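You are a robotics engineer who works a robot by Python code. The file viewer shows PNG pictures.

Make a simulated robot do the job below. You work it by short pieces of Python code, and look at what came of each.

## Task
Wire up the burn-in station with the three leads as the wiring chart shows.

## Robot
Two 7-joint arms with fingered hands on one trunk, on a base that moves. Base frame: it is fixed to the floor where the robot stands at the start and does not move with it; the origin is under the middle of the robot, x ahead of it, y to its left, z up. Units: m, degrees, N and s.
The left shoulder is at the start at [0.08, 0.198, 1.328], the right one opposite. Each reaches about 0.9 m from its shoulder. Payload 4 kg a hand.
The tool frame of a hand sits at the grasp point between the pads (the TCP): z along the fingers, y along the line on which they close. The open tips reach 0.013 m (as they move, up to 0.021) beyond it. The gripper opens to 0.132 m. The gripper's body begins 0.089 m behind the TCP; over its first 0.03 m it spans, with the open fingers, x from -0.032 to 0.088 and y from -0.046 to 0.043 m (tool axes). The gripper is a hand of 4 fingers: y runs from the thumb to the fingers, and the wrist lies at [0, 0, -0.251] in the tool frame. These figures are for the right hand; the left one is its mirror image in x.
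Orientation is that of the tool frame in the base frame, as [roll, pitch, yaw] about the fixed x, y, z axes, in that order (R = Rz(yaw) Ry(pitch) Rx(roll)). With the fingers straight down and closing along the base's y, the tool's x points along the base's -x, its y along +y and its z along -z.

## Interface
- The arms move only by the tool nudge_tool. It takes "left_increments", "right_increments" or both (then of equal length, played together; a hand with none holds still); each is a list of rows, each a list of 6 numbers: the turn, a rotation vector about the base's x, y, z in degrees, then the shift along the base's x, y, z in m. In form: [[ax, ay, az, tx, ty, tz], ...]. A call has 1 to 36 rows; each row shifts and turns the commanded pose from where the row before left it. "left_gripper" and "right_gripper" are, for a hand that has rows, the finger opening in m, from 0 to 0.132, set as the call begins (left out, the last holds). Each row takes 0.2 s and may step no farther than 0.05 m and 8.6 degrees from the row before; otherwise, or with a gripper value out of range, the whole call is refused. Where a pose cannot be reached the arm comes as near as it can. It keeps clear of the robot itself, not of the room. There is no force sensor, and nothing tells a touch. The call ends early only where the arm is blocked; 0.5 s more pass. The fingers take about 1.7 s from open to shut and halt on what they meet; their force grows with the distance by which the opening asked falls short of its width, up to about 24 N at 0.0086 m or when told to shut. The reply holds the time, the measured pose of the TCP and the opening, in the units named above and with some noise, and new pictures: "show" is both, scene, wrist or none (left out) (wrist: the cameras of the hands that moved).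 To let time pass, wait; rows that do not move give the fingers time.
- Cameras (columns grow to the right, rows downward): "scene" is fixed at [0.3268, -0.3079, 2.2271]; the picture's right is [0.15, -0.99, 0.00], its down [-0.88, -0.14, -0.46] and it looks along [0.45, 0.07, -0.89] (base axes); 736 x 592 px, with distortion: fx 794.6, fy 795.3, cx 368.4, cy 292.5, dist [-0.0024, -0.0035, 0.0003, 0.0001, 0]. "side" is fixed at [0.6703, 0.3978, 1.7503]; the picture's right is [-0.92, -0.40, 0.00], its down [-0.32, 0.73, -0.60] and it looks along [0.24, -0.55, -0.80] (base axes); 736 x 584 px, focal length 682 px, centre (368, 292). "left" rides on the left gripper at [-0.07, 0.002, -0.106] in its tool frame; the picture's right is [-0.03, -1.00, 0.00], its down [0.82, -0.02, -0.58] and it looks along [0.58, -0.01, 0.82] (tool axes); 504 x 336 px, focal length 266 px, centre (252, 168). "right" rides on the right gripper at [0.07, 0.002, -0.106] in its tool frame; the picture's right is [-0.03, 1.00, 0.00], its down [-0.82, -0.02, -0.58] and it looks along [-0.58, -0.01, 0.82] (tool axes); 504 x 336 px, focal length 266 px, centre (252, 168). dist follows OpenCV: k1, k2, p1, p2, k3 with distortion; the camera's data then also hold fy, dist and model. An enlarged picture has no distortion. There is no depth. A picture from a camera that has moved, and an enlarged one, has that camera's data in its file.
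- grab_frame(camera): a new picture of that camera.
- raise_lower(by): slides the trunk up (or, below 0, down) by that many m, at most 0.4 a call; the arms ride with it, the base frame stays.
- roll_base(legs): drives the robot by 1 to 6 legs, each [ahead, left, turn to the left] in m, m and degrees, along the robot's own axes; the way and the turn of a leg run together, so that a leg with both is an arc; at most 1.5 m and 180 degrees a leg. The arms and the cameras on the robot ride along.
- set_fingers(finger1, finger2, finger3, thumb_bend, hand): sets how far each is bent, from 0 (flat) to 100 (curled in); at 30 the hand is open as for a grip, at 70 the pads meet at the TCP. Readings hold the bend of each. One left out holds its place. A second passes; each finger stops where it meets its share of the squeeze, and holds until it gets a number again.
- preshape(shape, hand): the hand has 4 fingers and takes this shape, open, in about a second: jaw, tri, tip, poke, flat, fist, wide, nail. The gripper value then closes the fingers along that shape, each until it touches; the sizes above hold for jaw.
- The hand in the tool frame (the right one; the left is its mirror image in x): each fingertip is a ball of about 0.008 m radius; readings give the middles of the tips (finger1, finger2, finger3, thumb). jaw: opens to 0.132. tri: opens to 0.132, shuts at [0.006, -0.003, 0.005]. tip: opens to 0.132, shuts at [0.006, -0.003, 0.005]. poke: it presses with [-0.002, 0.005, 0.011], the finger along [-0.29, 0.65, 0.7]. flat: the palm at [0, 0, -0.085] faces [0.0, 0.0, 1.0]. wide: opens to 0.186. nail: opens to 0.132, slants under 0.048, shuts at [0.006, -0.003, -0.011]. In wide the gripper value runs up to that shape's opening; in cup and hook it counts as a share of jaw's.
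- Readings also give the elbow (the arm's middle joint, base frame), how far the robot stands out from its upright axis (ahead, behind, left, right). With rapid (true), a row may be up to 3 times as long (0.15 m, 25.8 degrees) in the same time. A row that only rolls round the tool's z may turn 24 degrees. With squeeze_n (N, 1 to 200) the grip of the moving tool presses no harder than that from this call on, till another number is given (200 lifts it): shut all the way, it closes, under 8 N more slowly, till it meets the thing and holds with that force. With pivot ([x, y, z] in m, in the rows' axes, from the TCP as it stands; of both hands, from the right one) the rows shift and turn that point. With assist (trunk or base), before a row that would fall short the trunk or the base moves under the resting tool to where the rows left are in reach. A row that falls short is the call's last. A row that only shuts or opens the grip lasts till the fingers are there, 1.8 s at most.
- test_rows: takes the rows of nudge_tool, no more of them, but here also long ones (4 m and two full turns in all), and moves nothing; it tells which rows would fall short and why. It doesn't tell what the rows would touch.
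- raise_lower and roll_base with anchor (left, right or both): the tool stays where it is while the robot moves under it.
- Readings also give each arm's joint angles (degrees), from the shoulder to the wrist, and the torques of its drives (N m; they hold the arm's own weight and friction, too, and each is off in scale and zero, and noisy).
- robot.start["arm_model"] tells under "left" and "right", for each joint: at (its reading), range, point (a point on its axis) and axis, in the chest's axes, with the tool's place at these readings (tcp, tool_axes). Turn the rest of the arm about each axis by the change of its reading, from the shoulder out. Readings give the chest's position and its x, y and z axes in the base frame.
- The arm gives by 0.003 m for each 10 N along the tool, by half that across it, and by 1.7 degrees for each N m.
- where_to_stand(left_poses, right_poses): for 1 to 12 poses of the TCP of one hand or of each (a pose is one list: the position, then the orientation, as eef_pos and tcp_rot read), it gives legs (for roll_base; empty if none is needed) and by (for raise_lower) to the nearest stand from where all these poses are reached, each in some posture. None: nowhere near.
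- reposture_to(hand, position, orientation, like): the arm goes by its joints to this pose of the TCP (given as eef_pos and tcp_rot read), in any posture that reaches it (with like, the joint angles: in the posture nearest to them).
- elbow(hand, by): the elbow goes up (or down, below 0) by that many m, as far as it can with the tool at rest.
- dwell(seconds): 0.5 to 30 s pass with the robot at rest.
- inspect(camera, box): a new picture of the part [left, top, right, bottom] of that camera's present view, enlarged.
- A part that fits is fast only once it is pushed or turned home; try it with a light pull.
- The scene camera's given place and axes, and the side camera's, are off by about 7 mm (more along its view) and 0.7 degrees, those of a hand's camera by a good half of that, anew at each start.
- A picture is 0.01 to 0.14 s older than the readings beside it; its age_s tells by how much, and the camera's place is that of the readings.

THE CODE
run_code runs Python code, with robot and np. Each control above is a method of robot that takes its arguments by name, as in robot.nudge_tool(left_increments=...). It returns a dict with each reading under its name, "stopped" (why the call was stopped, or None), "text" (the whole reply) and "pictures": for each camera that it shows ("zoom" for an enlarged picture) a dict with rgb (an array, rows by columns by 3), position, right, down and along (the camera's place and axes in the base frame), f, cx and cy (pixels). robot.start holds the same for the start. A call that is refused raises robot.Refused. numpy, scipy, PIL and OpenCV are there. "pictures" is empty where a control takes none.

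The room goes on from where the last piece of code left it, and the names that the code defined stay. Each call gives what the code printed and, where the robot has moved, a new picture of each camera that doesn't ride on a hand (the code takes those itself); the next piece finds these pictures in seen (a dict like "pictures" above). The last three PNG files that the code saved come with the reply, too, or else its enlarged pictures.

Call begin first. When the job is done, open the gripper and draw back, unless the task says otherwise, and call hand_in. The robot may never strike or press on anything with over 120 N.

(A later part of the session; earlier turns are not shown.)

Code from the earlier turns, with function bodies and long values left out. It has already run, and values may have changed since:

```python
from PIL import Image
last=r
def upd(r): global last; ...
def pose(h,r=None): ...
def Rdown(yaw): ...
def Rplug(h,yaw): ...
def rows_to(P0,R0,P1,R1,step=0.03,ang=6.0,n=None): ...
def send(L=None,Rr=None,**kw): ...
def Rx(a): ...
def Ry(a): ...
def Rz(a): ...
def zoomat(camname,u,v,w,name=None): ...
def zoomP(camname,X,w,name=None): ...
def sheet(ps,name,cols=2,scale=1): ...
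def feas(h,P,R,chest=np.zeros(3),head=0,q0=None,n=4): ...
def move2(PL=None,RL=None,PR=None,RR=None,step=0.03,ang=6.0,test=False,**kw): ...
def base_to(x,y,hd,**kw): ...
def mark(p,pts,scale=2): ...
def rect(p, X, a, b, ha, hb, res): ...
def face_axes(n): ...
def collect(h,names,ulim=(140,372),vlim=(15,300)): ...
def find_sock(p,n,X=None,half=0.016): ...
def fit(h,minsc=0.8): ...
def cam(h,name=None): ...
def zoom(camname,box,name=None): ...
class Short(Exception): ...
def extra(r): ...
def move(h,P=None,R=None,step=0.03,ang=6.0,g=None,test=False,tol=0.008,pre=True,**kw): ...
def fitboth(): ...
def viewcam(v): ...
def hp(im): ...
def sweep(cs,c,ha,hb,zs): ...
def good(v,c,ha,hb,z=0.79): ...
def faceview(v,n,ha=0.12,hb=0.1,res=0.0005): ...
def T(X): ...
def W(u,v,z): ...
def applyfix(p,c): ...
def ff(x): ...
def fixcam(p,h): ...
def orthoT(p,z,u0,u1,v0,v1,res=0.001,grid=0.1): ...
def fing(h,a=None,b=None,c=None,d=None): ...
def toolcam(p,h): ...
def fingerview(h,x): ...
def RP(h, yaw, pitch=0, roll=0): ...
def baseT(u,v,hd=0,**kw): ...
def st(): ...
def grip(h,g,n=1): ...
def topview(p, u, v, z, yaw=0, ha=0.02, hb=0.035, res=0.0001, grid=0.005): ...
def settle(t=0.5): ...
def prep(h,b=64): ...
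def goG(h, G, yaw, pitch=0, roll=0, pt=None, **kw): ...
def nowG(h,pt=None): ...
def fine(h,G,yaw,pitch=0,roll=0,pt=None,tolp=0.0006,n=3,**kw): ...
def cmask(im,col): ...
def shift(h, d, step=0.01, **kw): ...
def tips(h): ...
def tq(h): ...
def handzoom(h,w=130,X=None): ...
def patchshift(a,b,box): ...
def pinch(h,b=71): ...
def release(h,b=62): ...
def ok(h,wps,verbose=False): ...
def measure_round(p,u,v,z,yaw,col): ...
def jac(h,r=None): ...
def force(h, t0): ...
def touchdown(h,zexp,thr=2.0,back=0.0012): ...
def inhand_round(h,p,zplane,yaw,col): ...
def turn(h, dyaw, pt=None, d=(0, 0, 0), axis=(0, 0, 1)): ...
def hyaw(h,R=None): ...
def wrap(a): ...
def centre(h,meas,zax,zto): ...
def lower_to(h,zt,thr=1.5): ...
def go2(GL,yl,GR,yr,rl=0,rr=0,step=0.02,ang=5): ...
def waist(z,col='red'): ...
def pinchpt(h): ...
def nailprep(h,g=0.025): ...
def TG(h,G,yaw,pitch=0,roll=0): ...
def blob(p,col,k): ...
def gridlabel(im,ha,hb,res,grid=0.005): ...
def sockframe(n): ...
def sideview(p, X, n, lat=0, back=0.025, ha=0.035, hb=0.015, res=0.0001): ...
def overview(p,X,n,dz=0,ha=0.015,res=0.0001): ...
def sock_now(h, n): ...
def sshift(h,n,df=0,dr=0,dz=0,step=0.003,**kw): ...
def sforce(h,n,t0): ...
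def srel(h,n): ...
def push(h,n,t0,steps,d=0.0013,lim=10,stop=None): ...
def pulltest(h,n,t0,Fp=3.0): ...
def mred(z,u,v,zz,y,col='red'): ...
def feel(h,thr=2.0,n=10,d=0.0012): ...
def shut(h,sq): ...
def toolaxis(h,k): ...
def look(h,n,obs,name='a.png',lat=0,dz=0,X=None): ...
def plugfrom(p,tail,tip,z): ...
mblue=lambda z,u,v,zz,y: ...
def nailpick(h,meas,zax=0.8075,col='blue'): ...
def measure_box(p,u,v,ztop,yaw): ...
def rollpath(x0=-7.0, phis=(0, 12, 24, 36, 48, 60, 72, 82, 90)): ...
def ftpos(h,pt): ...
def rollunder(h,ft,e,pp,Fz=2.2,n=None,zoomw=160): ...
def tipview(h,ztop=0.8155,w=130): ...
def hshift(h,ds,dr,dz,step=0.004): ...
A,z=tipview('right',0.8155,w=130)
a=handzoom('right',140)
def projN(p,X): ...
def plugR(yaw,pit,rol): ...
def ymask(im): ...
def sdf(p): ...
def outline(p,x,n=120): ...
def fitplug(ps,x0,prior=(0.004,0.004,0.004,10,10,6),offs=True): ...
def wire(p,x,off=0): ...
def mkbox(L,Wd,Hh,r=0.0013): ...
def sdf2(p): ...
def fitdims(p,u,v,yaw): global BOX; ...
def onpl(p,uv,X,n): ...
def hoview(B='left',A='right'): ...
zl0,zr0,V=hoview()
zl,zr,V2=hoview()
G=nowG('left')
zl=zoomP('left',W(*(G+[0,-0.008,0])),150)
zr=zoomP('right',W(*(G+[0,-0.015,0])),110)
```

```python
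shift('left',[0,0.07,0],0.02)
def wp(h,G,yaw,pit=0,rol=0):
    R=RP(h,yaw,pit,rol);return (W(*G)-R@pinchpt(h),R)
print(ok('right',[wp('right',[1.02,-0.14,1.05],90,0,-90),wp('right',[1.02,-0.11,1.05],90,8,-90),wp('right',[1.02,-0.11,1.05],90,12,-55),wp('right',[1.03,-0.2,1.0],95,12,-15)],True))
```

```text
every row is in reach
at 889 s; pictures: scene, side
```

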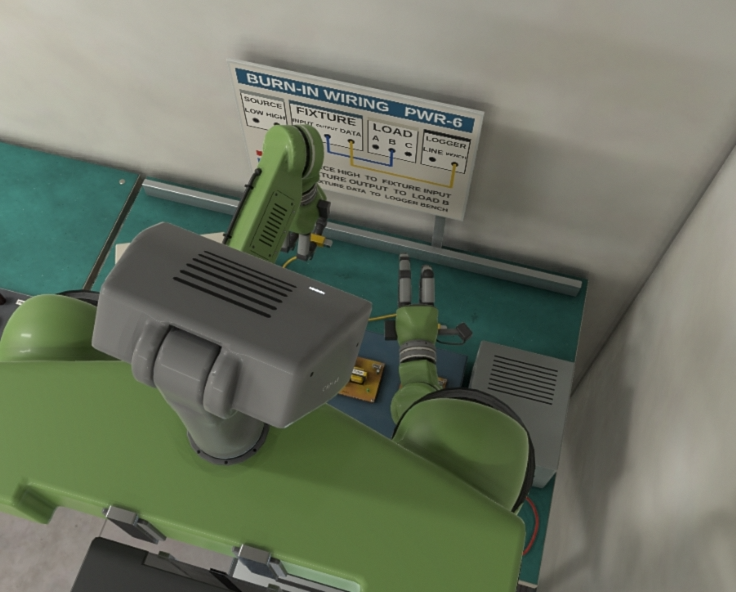

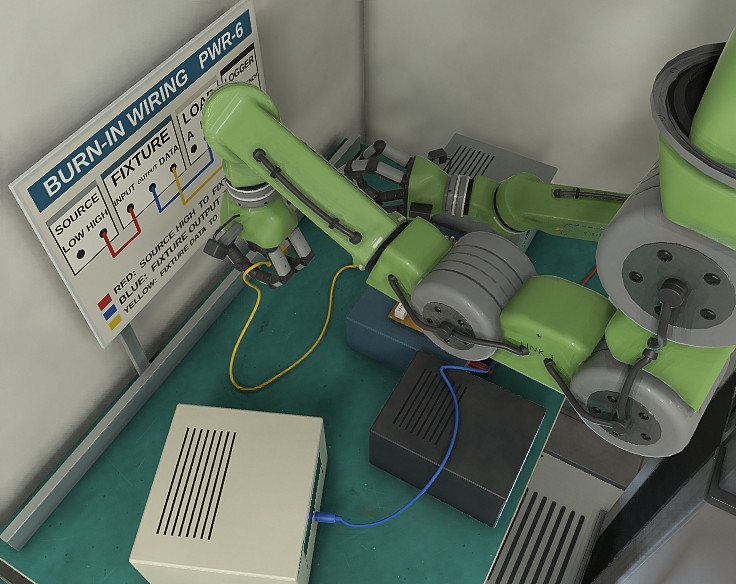

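```python
goG('right',[1.02,-0.14,1.05],90,0,-90,step=0.02,ang=6)
goG('right',[1.02,-0.11,1.05],90,8,-90,step=0.02,ang=6)
goG('right',[1.02,-0.11,1.05],90,12,-55,step=0.03,ang=6)
goG('right',[1.03,-0.2,1.0],95,12,-15,step=0.03,ang=7)
goG('right',[1.04,-0.24,0.90],98,12,0,step=0.03,ang=7);settle(0.5);st()
z=zoomP('right',W(1.03,-0.215,0.81),150)
A=topview(z,1.03,-0.215,0.8135,90,0.035,0.04)
Image.fromarray(A).save('b.png');sheet([cam('right'),z,handzoom('left',160)],'a.png',3)
```

```text
left T [1.0281 0.0305 1.0383] yaw -93.1 pitch 0.2 roll 0.1 bend [77.0, 73.0, 73.0, 87.0] q [-8, -5, 75, 39, 126, 140, -48] elb [0.73 0.08 1.23]
right T [ 1.0448 -0.2574  0.8999] yaw 98.2 pitch 11.9 roll -0.5 bend [73.0, 61.0, 61.0, 57.0] q [1, 10, 31, 55, 151, 121, -49] elb [ 0.74 -0.3   1.15]
base T [ 0.493  -0.1026] -0.1 chest z 1.4187 t 896.5
at 897 s; pictures: scene, side, b.png, a.png
```

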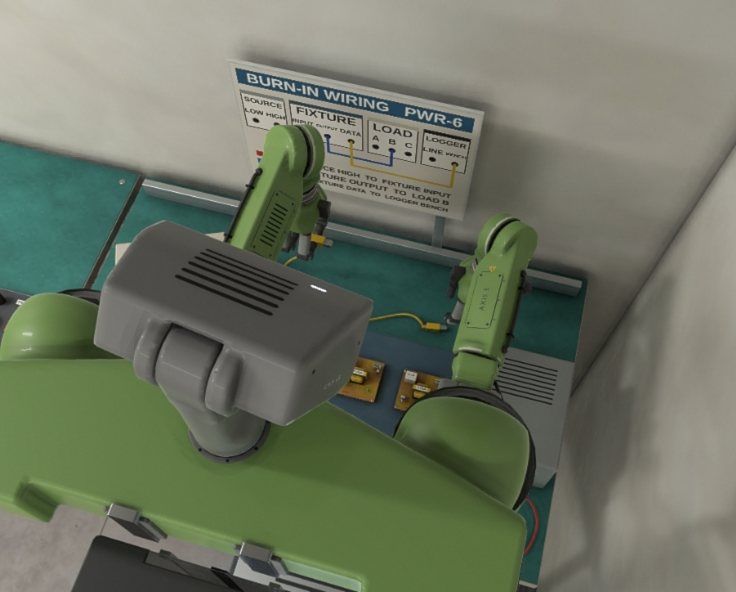

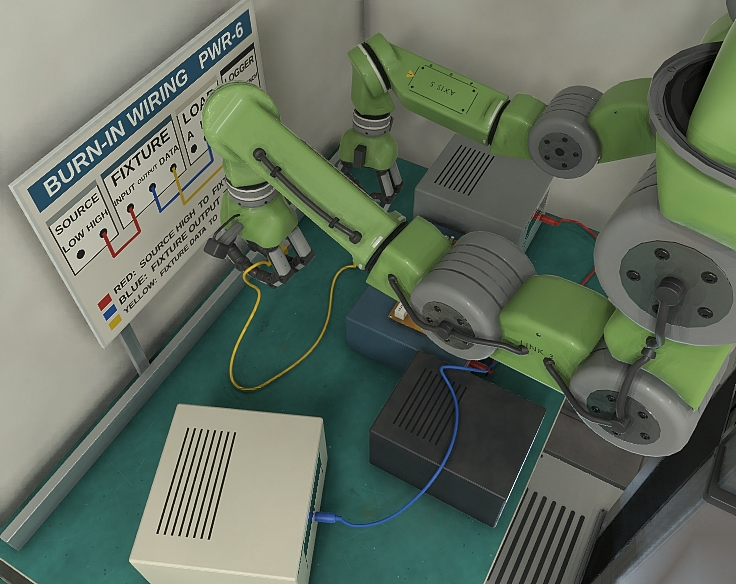

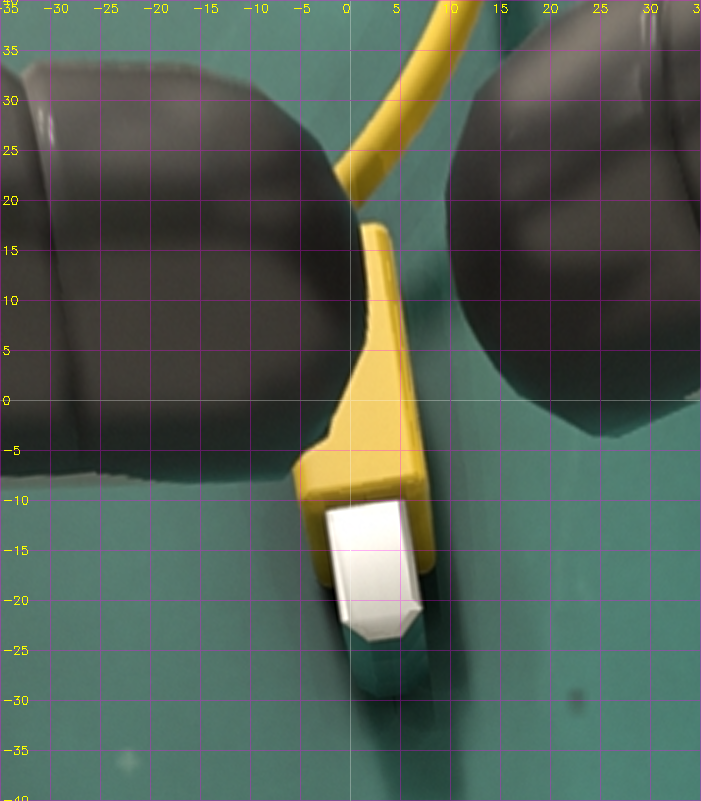

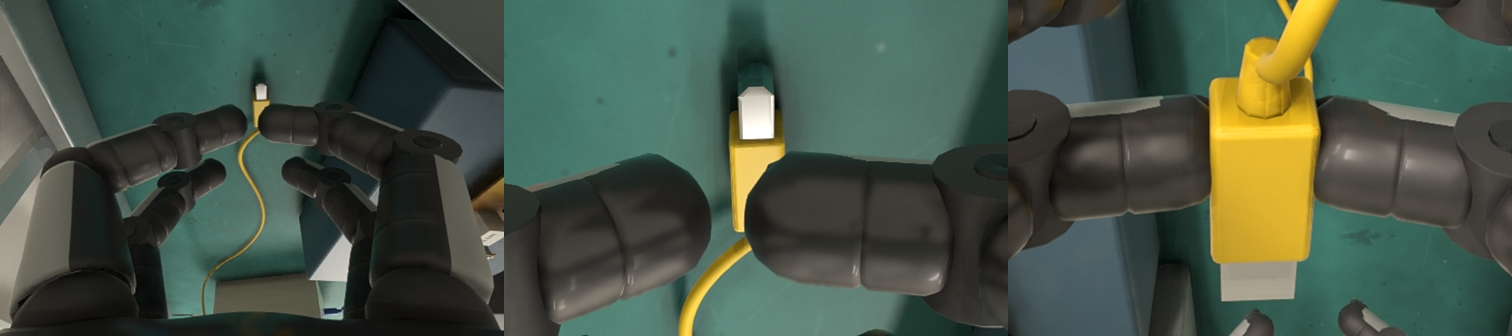

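```python
G=nowG('left')
goG('right',[1.03,-0.16,1.0],90,15,0,step=0.03)
release('right',50)
for pit in (35,30,25):
    t=ok('right',[wp('right',[G[0]-0.006,-0.09,1.0],87,pit,0)]);print(pit,t)
    if 'every' in t:break
goG('right',[G[0]-0.006,-0.09,1.0],87,pit,0,step=0.02);settle(0.5)
zf=zoomP('right',W(*(G+[0,-0.02,0])),84);cf=cam('right');zo=handzoom('left',150)
sheet([cf,zf,zo],'a.png',3);st()
```

```text
release right [73.0, 50.0, 50.0, 57.0] [[-0.0178, 0.0412, 0.0047], [-0.018, -0.04, 0.0061]]
35 right hand would fall short: row 3 (row 3: joint 5 at its end (1 is at the shoulder); short by 0.009 m and 3.0 degrees; another posture of the arm reaches the last pose; 
30 every row is in reach
left T [1.0259 0.0307 1.0373] yaw -93.1 pitch 0.2 roll 0.1 bend [77.0, 73.0, 73.0, 87.0] q [-8, -5, 76, 39, 126, 140, -49] elb [0.72 0.07 1.22]
right T [ 1.0174 -0.1097  0.9955] yaw 87.3 pitch 30.1 roll 0.2 bend [73.0, 50.0, 50.0, 57.0] q [-8, 4, 36, 72, 164, 129, -26] elb [ 0.71 -0.28  1.14]
base T [ 0.493  -0.1026] -0.1 chest z 1.4129 t 901.6
at 902 s; pictures: scene, side, a.png
```

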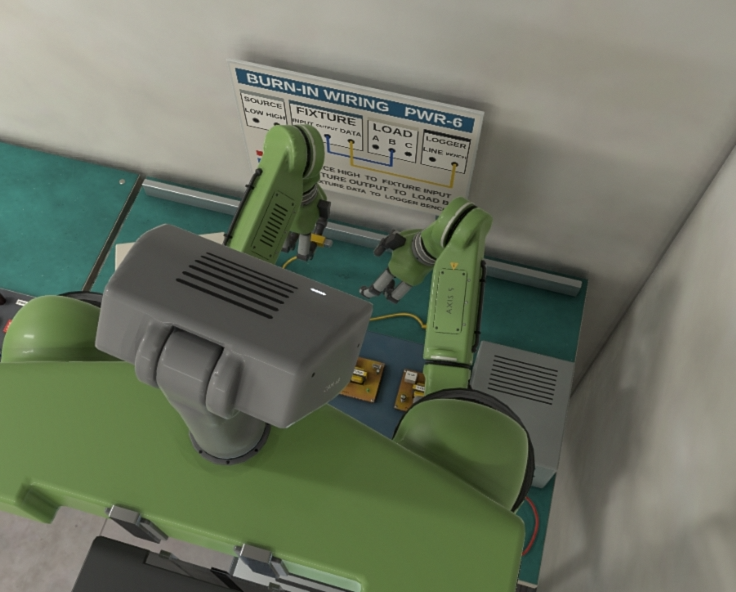

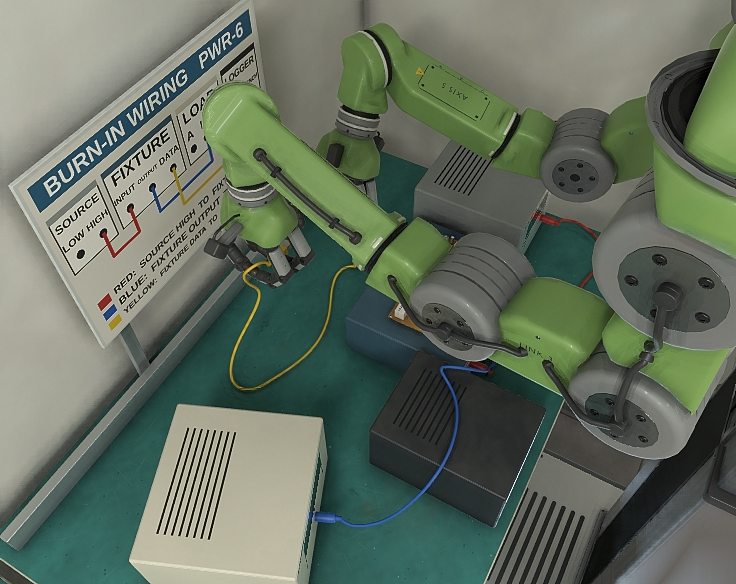

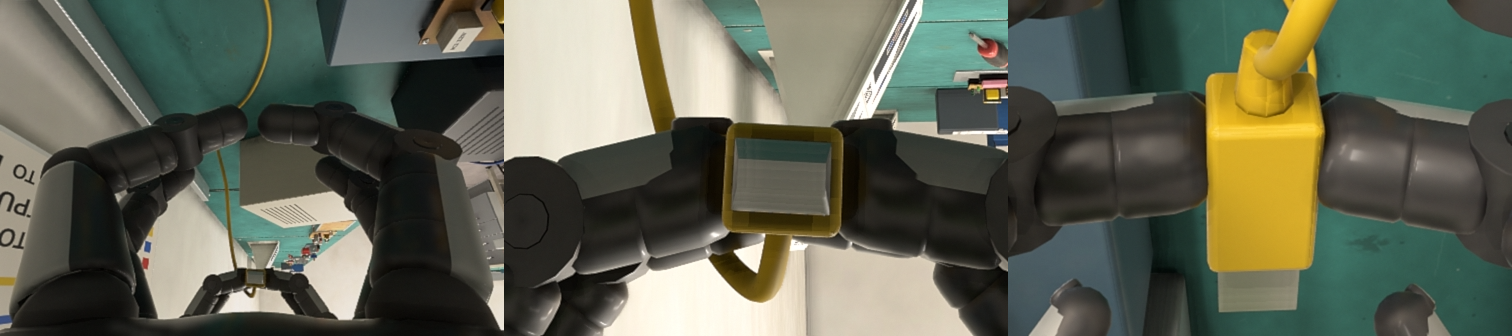

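```python
def handframe(h):
    y=hyaw(h);f=Rz(y-6.2)@np.array([1.,0,0]);rt=Rz(y-6.2)@np.array([0,-1.,0]);return f,rt,np.array([0,0,1.])
f,rt,up=handframe('left');Gw=W(*nowG('left'))
A=gridlabel(rect(zf,Gw+f*0.018,-rt,-up,0.015,0.015,0.00006),0.015,0.015,0.00006)
goG('left',[1.02,0.03,1.045],-5,step=0.02,ang=6);settle(0.5)
f,rt,up=handframe('left');Gw=W(*nowG('left'))
zs=zoomP('right',Gw+f*0.012,84)
B=gridlabel(rect(zs,Gw,f,-up,0.04,0.015,0.00008),0.04,0.015,0.00008)
Image.fromarray(A).save('a.png');Image.fromarray(B).save('b.png');st()
```

```text
left T [1.003  0.0323 1.0353] yaw -5.2 pitch -0.4 roll 0.1 bend [77.0, 73.0, 73.0, 87.0] q [-9, -8, 68, 54, 117, 152, 30] elb [0.71 0.08 1.2 ]
right T [ 1.0173 -0.1097  0.9956] yaw 87.3 pitch 30.1 roll 0.1 bend [73.0, 50.0, 50.0, 57.0] q [-8, 4, 34, 73, 164, 129, -26] elb [ 0.72 -0.28  1.14]
base T [ 0.493  -0.1026] -0.1 chest z 1.4161 t 905.6
at 906 s; pictures: scene, side, a.png, b.png
```

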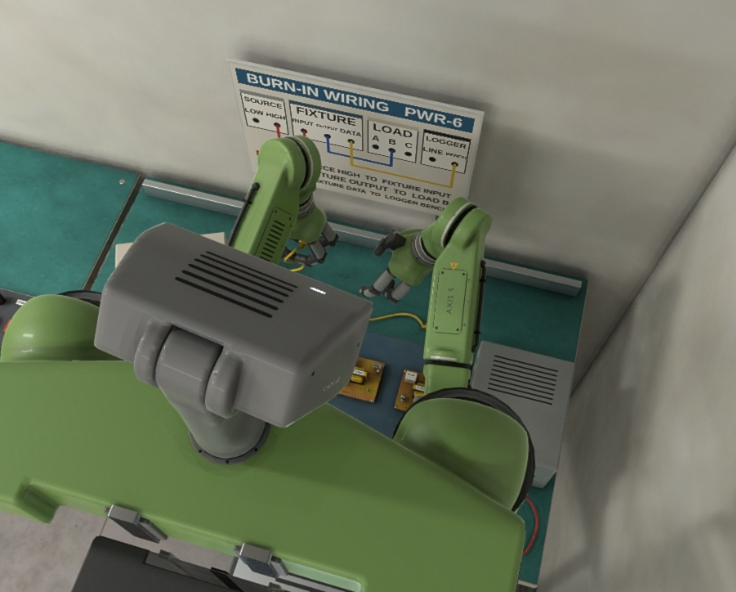

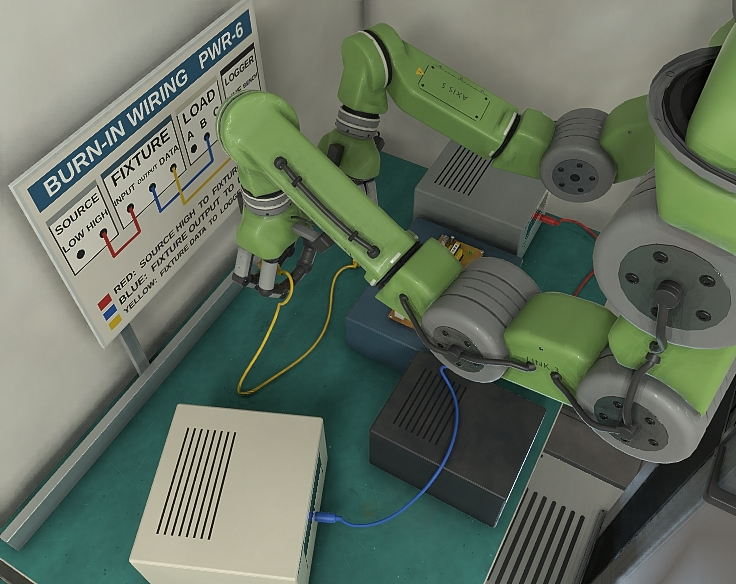

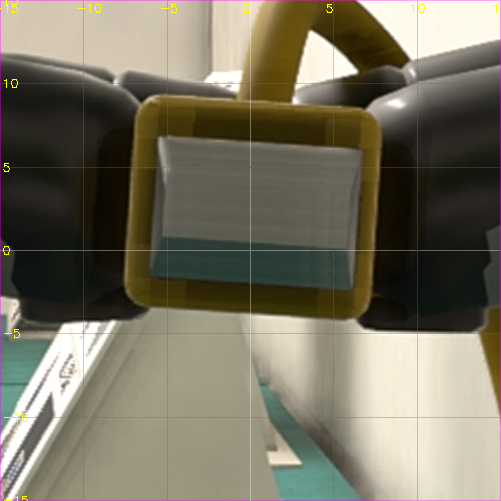

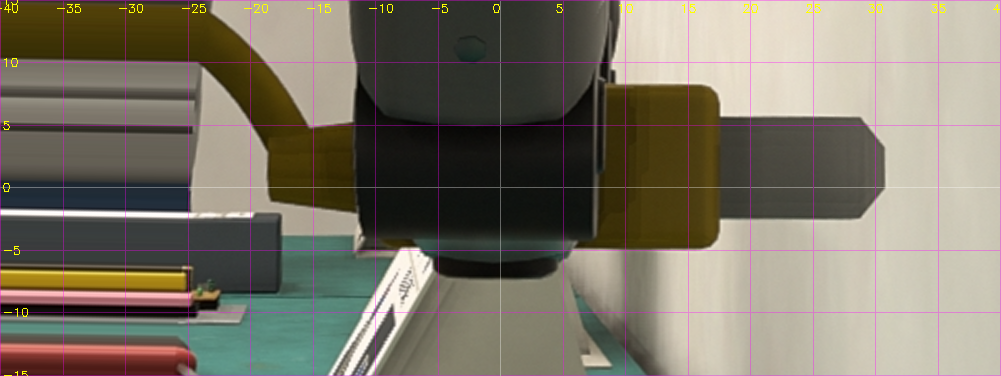

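```python
G2=np.array([1.0325,-0.2324]);h2=98.2
goG('right',[*G2,0.96],h2,12,0,step=0.03,ang=7)
release('right',62)
t=ok('right',[wp('right',[*G2,0.808],h2,12,0)]);print(t)
if 'every' not in t:
    upd(robot.raise_lower(by=-0.06));print(ok('right',[wp('right',[*G2,0.808],h2,12,0)]))
goG('right',[*G2,0.835],h2,12,0,step=0.02)
goG('right',[*G2,0.822],h2,12,0,step=0.005);settle(0.5);st()
A,z=tipview('right',0.814,w=140)
Image.fromarray(A).save('b.png')
```

```text
release right [73.0, 62.0, 62.0, 57.0] [[-0.0177, 0.0216, 0.0049], [-0.0188, -0.0219, 0.0057]]
every row is in reach
left T [1.003  0.032  1.0353] yaw -5.2 pitch -0.5 roll 0.1 bend [77.0, 73.0, 73.0, 87.0] q [-9, -8, 68, 54, 117, 152, 30] elb [0.71 0.08 1.2 ]
right T [ 1.0343 -0.2542  0.8261] yaw 98.2 pitch 11.8 roll 0.0 bend [73.0, 62.0, 62.0, 57.0] q [1, 15, 18, 52, 158, 106, -43] elb [ 0.74 -0.3   1.13]
base T [ 0.493  -0.1026] -0.1 chest z 1.416 t 912.2
G [ 1.0297 -0.234   0.825 ] 98.2
at 912 s; pictures: scene, side, b.png
```

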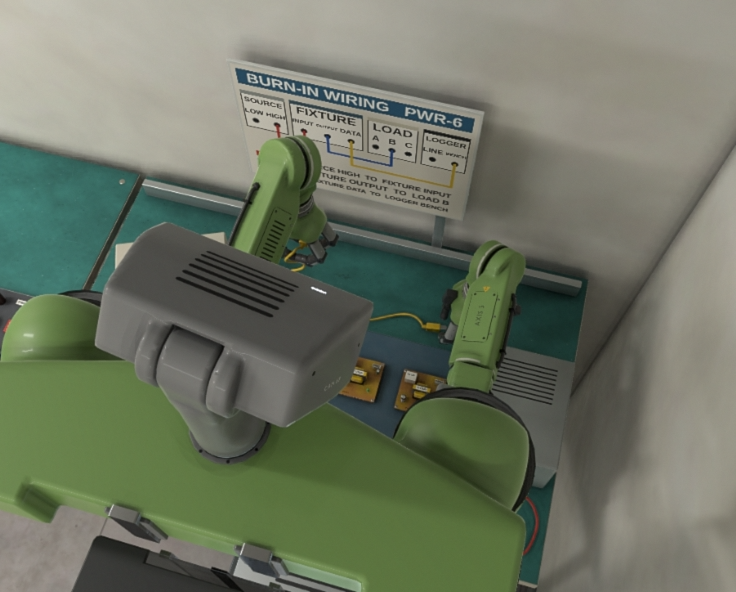

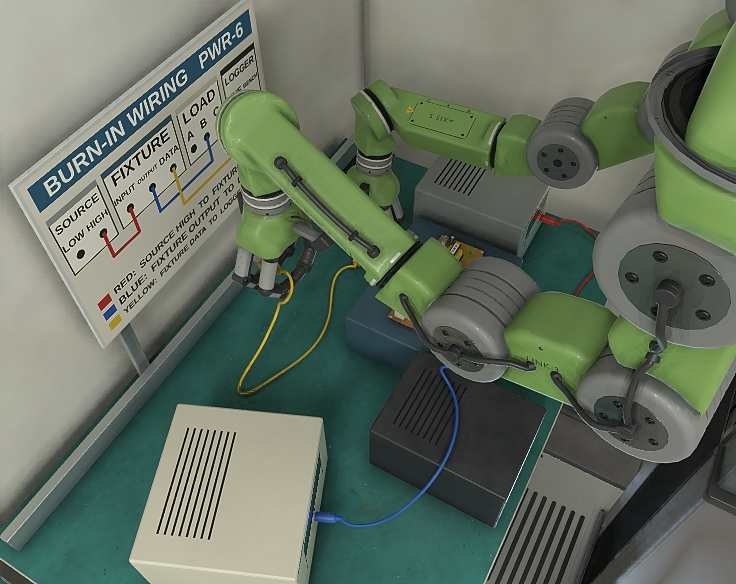

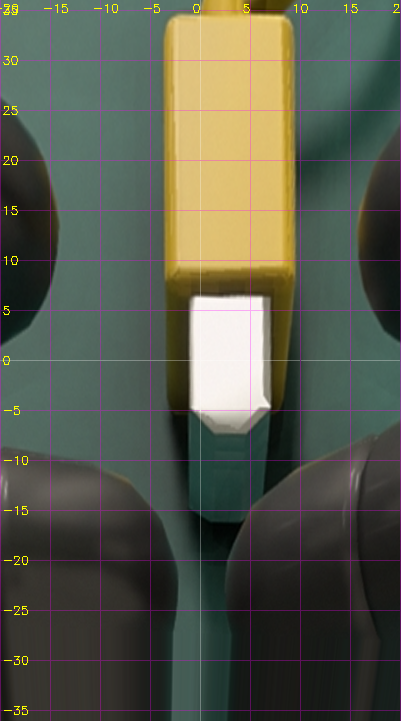

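```python
hshift('right',-0.0012,0.003,-0.010);hshift('right',0,0,0.8100-nowG('right')[2],0.002);settle(0.5)
A,z=tipview('right',0.814,w=130)
Image.fromarray(A).save('b.png')
```

```text
G [ 1.0332 -0.2322  0.8104] 98.2
at 914 s; pictures: scene, side, b.png
```

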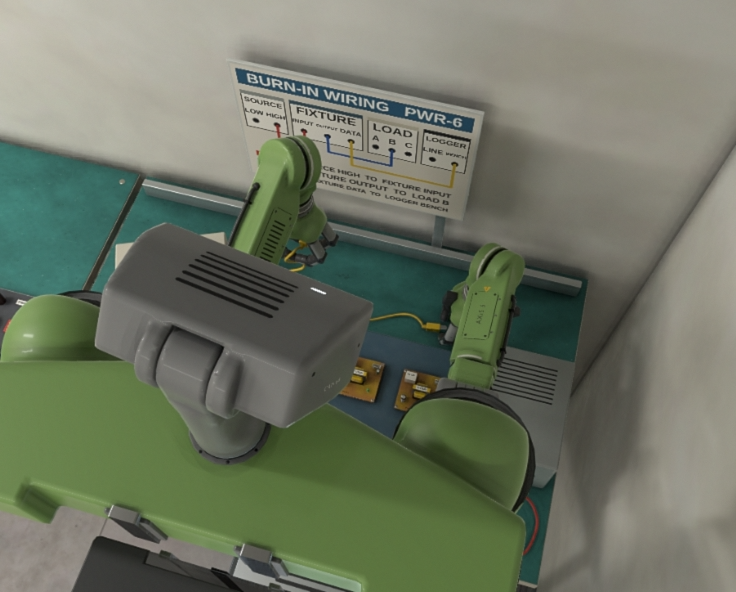

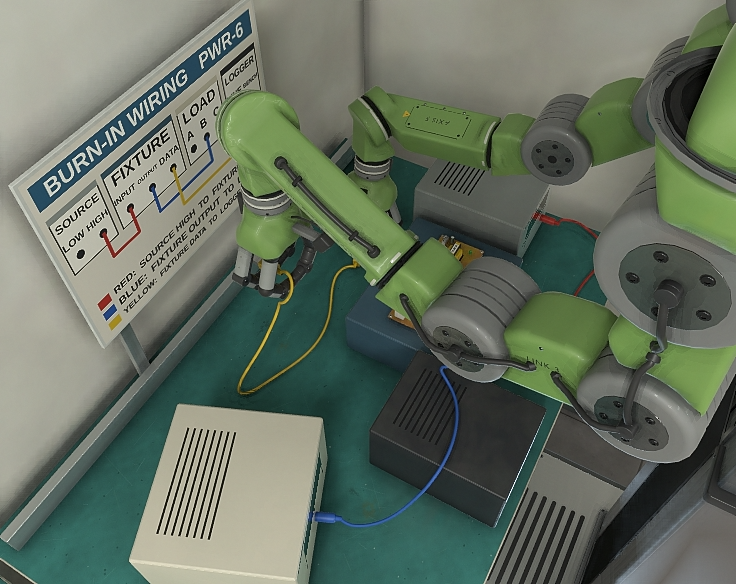

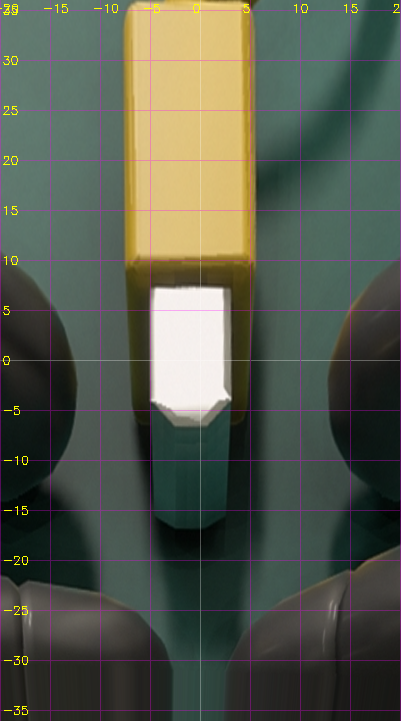

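```python
hshift('right',0,-0.0008,-0.0008);settle(0.5)
pinch('right',72)
B,z2=tipview('right',0.814,w=130)
shift('right',[0,0,0.025],0.005);settle(0.5)
C,z3=tipview('right',nowG('right')[2]+0.004,w=130)
zA0=z3
Image.fromarray(np.hstack([B,C])).save('b.png');sheet([z2,z3],'a.png',2)
```

```text
pinch right [73.0, 63.0, 61.0, 57.0] [[-0.0177, 0.0188, 0.006], [-0.019, -0.0221, 0.0057]] [ 0.67 11.28  8.12  3.91 -0.1  -0.14  0.  ]
G [ 1.0352 -0.234   0.8114] 98.2
G [ 1.0319 -0.2324  0.8324] 98.3
at 919 s; pictures: scene, side, b.png, a.png
```

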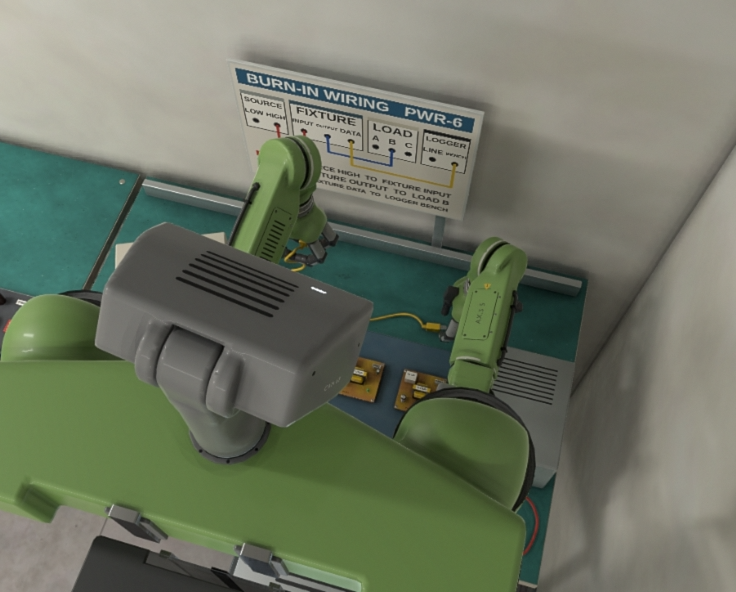

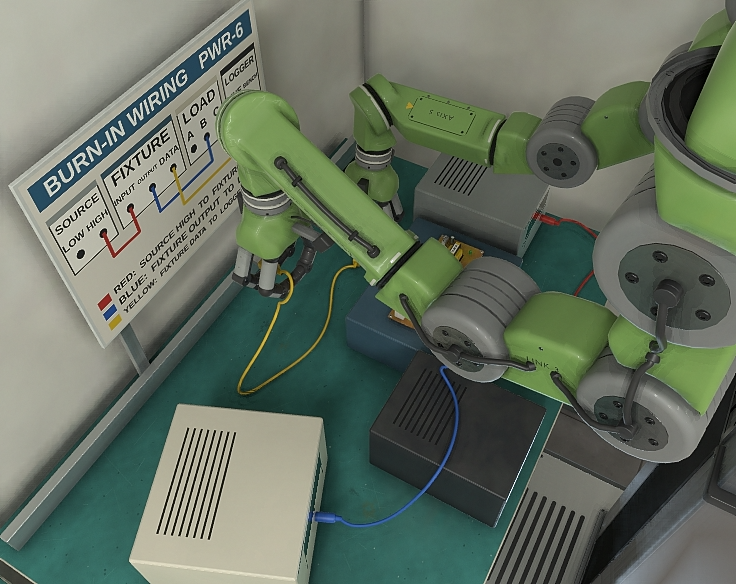

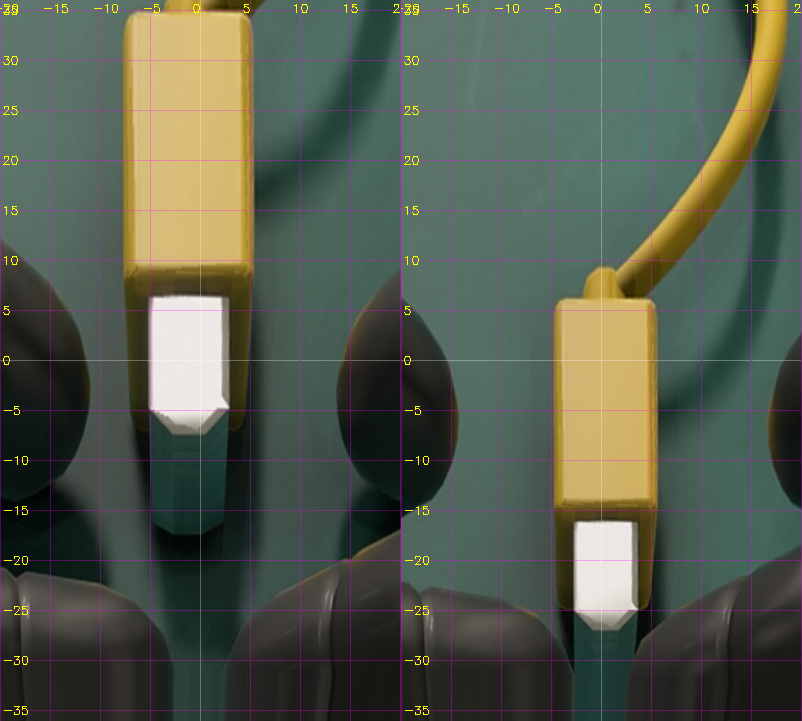

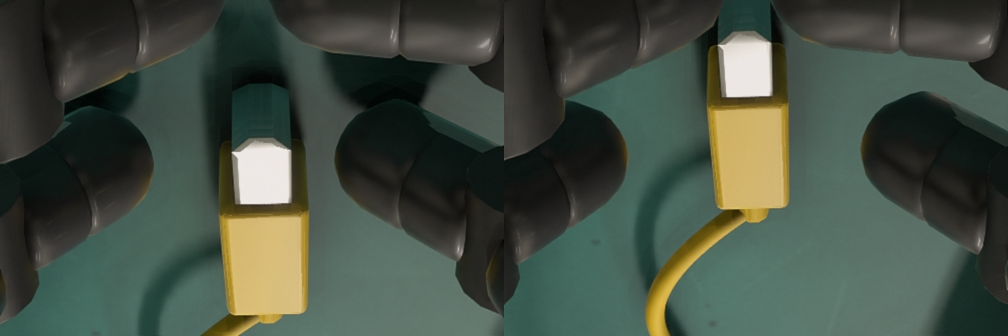

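```python
release('right',62)
goG('right',[1.0327,-0.2330,0.818],h2,12,0,step=0.005);settle(0.5)
t0=tq('right')
hshift('right',0,0,0.8116-nowG('right')[2],0.002);settle(0.5);print(force('right',t0))
A,z=tipview('right',0.814,w=130)
Image.fromarray(A).save('b.png')
```

```text
release right [73.0, 62.0, 62.0, 57.0] [[-0.0178, 0.0212, 0.0053], [-0.0181, -0.0205, 0.005]]
[ 0.1737  0.0696 -0.3351]
G [ 1.0306 -0.2303  0.8112] 98.3
at 924 s; pictures: scene, side, b.png
```

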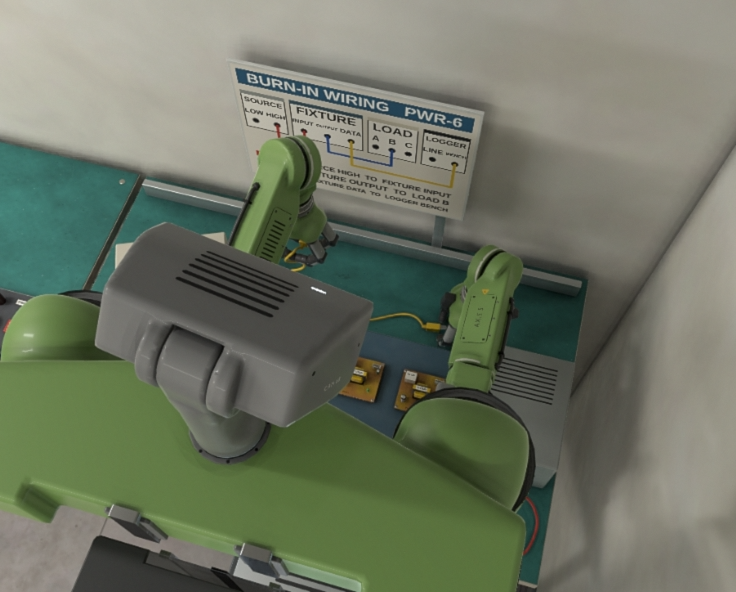

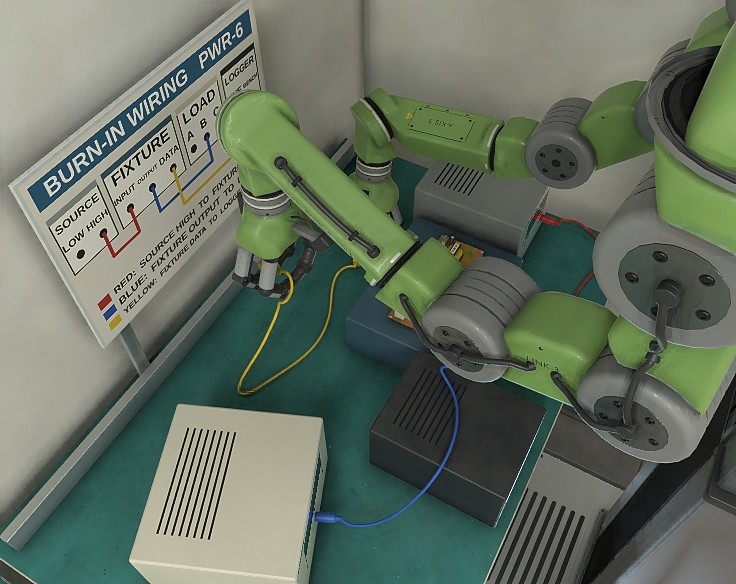

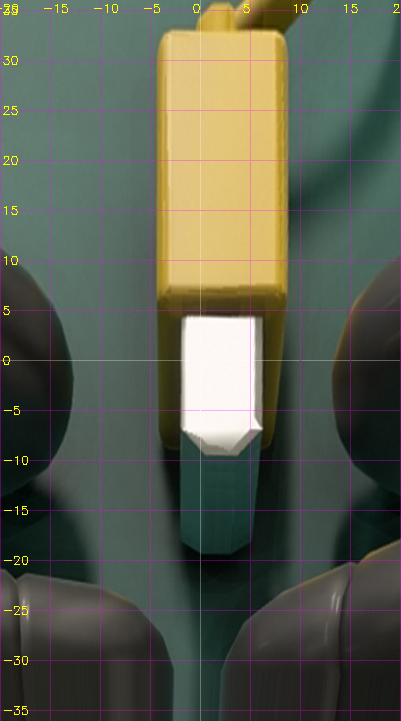

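```python
hshift('right',-0.0032,0.0018,0.0);settle(0.5);print(force('right',t0))
A,z=tipview('right',0.814,w=130)
Image.fromarray(A).save('b.png')
```

```text
[-0.0644 -0.0663 -0.0229]
G [ 1.032  -0.2332  0.8118] 98.3
at 925 s; pictures: scene, side, b.png
```

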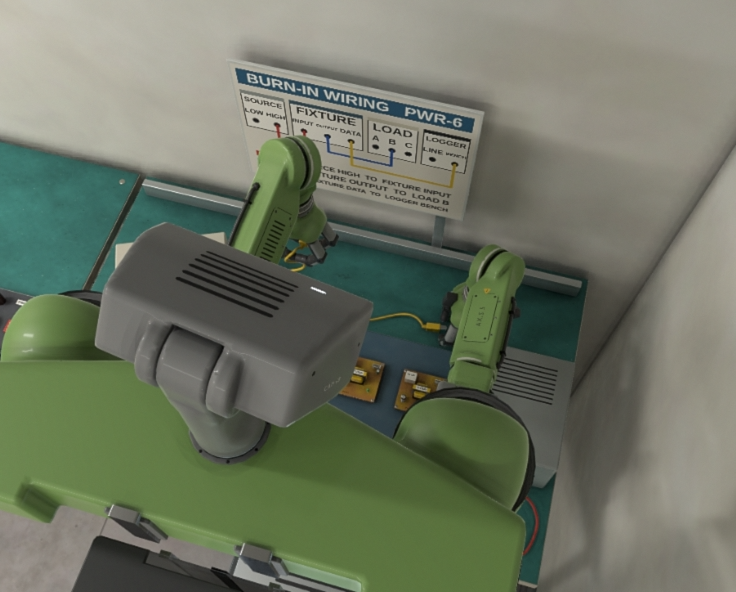

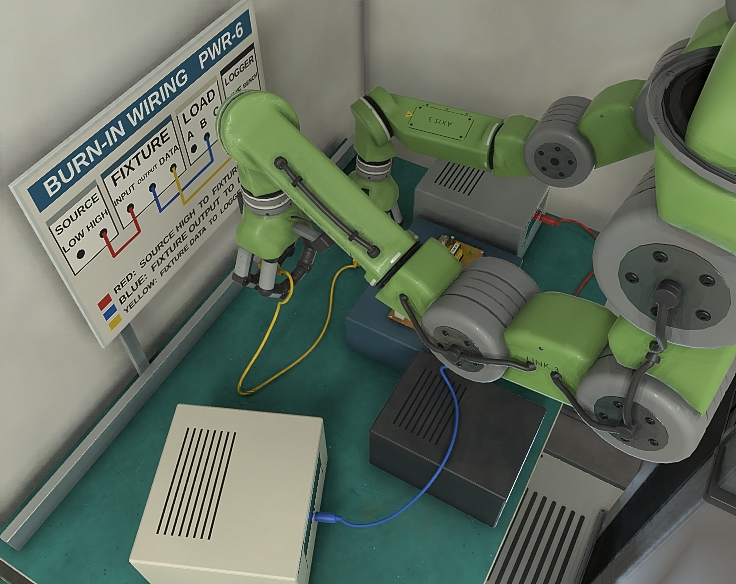

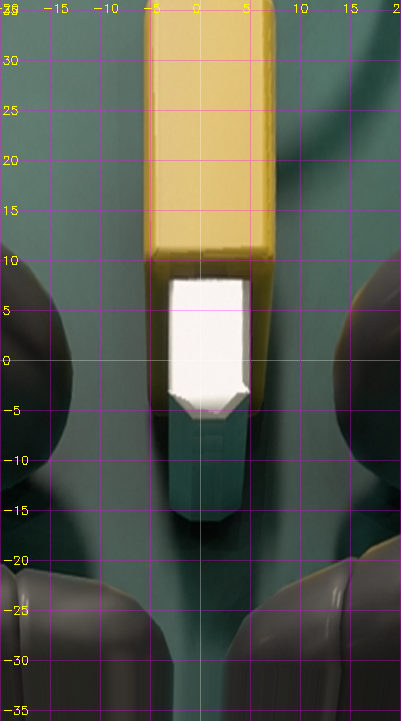

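```python
pinch('right',72)
B,z2=tipview('right',0.814,w=130);ims=[z2]
if min(last['right_bend'][1:3])>=67:
    shift('right',[0,0,0.025],0.005);settle(0.5)
    C,z3=tipview('right',nowG('right')[2]+0.004,w=130);ims.append(z3)
sheet(ims,'a.png',2)
```

```text
pinch right [73.0, 69.0, 69.0, 57.0] [[-0.0182, 0.0095, 0.0058], [-0.017, -0.0107, 0.0058]] [ 0.58 13.36  9.93  5.27  0.24  0.1   0.  ]
G [ 1.0321 -0.2333  0.812 ] 98.3
G [ 1.0334 -0.234   0.8354] 98.3
at 929 s; pictures: scene, side, a.png
```

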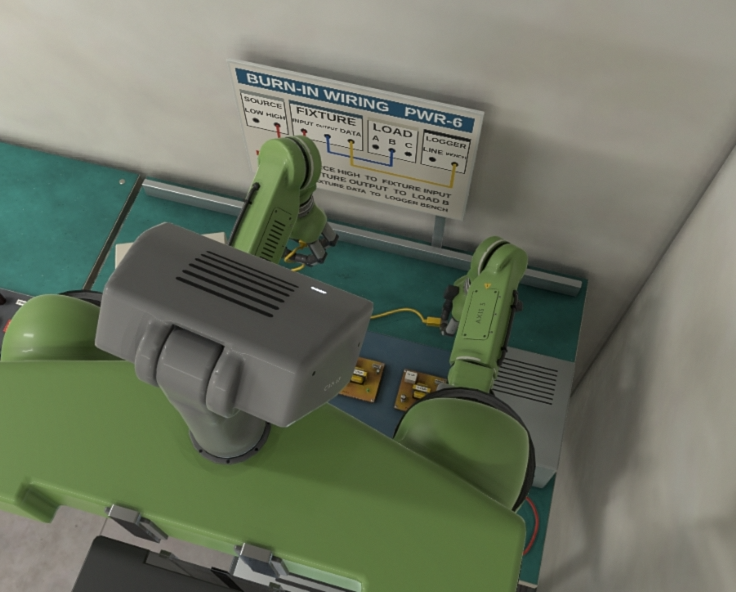

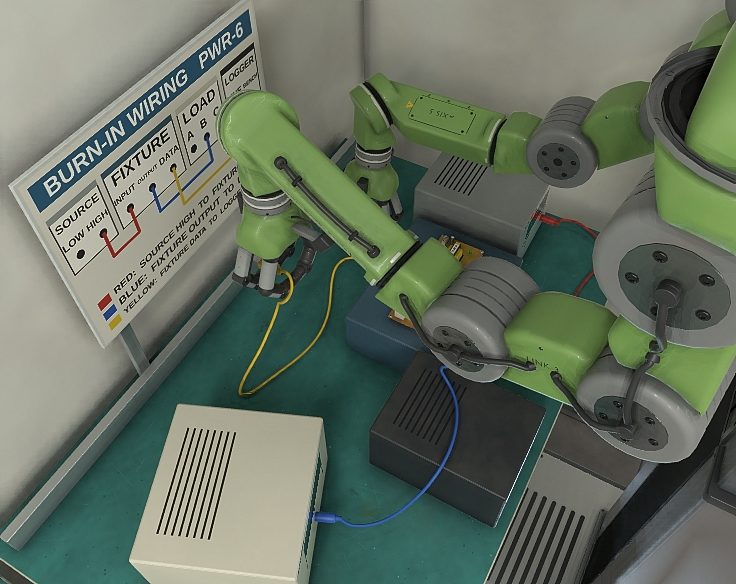

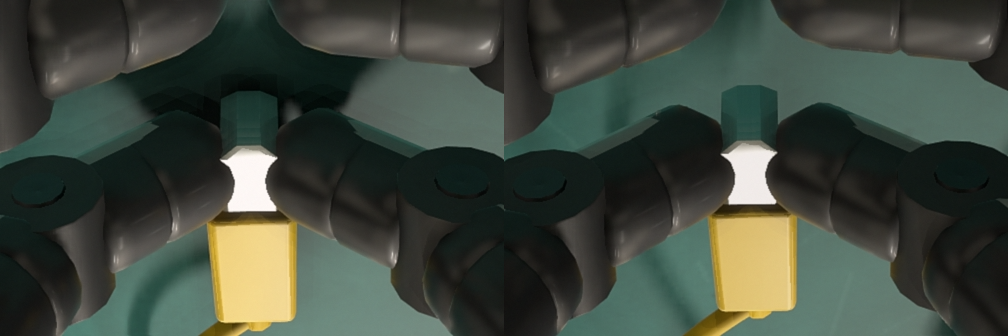

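```python
print([ (k,last[k]) for k in last if 'stand' in k or 'out' in k])
goG('right',[1.035,-0.234,0.93],95,12,0,step=0.025)
goG('right',[1.04,-0.23,1.05],90,12,-50,step=0.025,ang=7)
a=handzoom('right',140)
def both(GL,oL,GR,oR,step=0.025,ang=6):
    RL=RP('left',*oL);RR=RP('right',*oR);PL=W(*GL)-RL@pinchpt('left');PR=W(*GR)-RR@pinchpt('right')
    a,A=pose('left');b,B=pose('right')
    n=max(len(rows_to(a,A,PL,RL,step,ang)),len(rows_to(b,B,PR,RR,step,ang)))
    L=rows_to(a,A,PL,RL,n=n);Rr=rows_to(b,B,PR,RR,n=n)
    t=robot.test_rows(left_increments=L[:36],right_increments=Rr[:36])['text']
    if 'fall short' in t: raise Short(t)
    r=send(L=L,Rr=Rr)
    for h,P in(('left',PL),('right',PR)):
        if np.linalg.norm(pose(h)[0]-P)>0.008 or r.get('stopped'): raise Short(str((h,pose(h)[0]-P,extra(r))))
both([1.07,0.08,1.10],(-30,0,0),[1.05,-0.23,1.12],(90,12,-50))
both([1.08,0.16,1.19],(-30,0,0),[1.06,-0.24,1.20],(90,12,-50))
settle(0.5);st()
sheet([a,handzoom('right',140),handzoom('left',150),cam('right'),cam('left')],'a.png',3)
```

```text
[('stands out', [0.617, 0.275, 0.275, 0.275])]
Traceback (most recent call last):
  File "code161", line 3, in <module>
    goG('right',[1.04,-0.23,1.05],90,12,-50,step=0.025,ang=7)
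    ~~~^^^^^^^^^^^^^^^^^^^^^^^^^^^^^^^^^^^^^^^^^^^^^^^^^^^^^^
  File "code31", line 12, in goG
    return move(h,W(*G)-R@pt,R,**kw)
  File "code22", line 11, in move
    if 'fall short' in t['text']: raise Short(t['text'])
                                  ^^^^^^^^^^^^^^^^^^^^^^
Short: right hand would fall short: row 8 (row 8: joint 3, 5 at its end (1 is at the shoulder); short by 0.006 m and 4.0 degrees; another posture of the arm reaches the last pose; with assist the robot looks for a place from which the rows are in reach)
right fingertips at the last pose, as now bent (base frame): [[0.992, -0.38, 1.048], [1.003, -0.342, 1.044], [1.015, -0.343, 1.058], [1.004, -0.381, 1.063]]
at 930 s; pictures: scene, side
```

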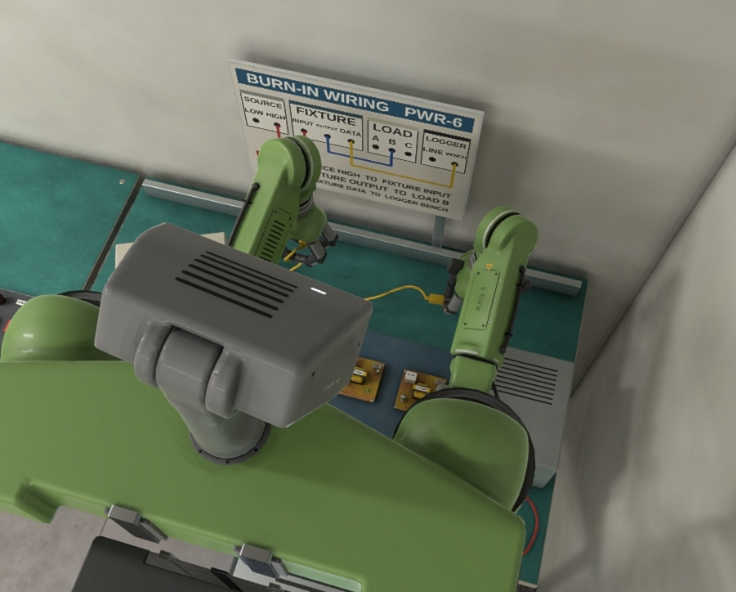

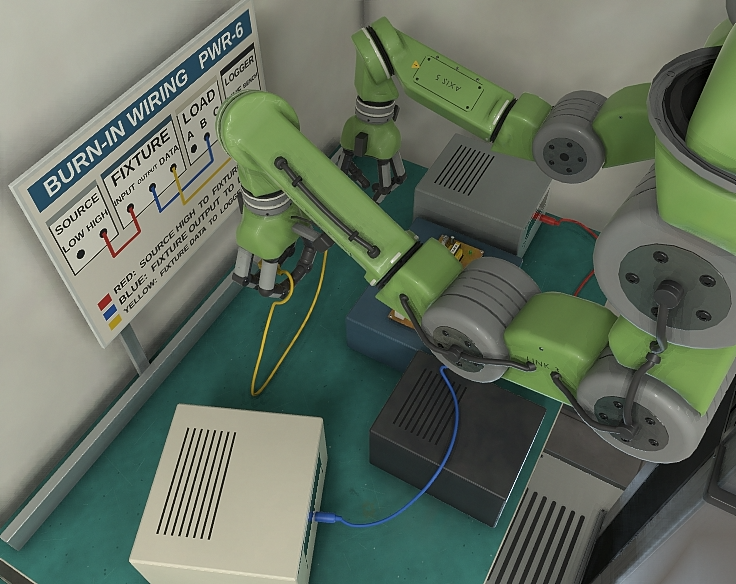

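```python
def both(GL,oL,GR,oR,step=0.025,ang=6):
    RL=RP('left',*oL);RR=RP('right',*oR);PL=W(*GL)-RL@pinchpt('left');PR=W(*GR)-RR@pinchpt('right')
    a,A=pose('left');b,B=pose('right')
    n=max(len(rows_to(a,A,PL,RL,step,ang)),len(rows_to(b,B,PR,RR,step,ang)))
    L=rows_to(a,A,PL,RL,n=n);Rr=rows_to(b,B,PR,RR,n=n)
    t=robot.test_rows(left_increments=L[:36],right_increments=Rr[:36])['text']
    if 'fall short' in t: raise Short(t)
    r=send(L=L,Rr=Rr)
    for h,P in(('left',PL),('right',PR)):
        if np.linalg.norm(pose(h)[0]-P)>0.008 or r.get('stopped'): raise Short(str((h,pose(h)[0]-P,extra(r))))
print(ok('right',[wp('right',[1.04,-0.17,1.03],90,12,-20),wp('right',[1.05,-0.14,1.11],90,12,-50),wp('right',[1.06,-0.15,1.21],90,12,-50)]))
print(ok('left',[wp('left',[1.05,0.10,1.09],-25),wp('left',[1.07,0.17,1.14],-30),wp('left',[1.07,0.25,1.20],-40)]))
```

```text
every row is in reach
every row is in reach
at 930 s; pictures: scene, side
```

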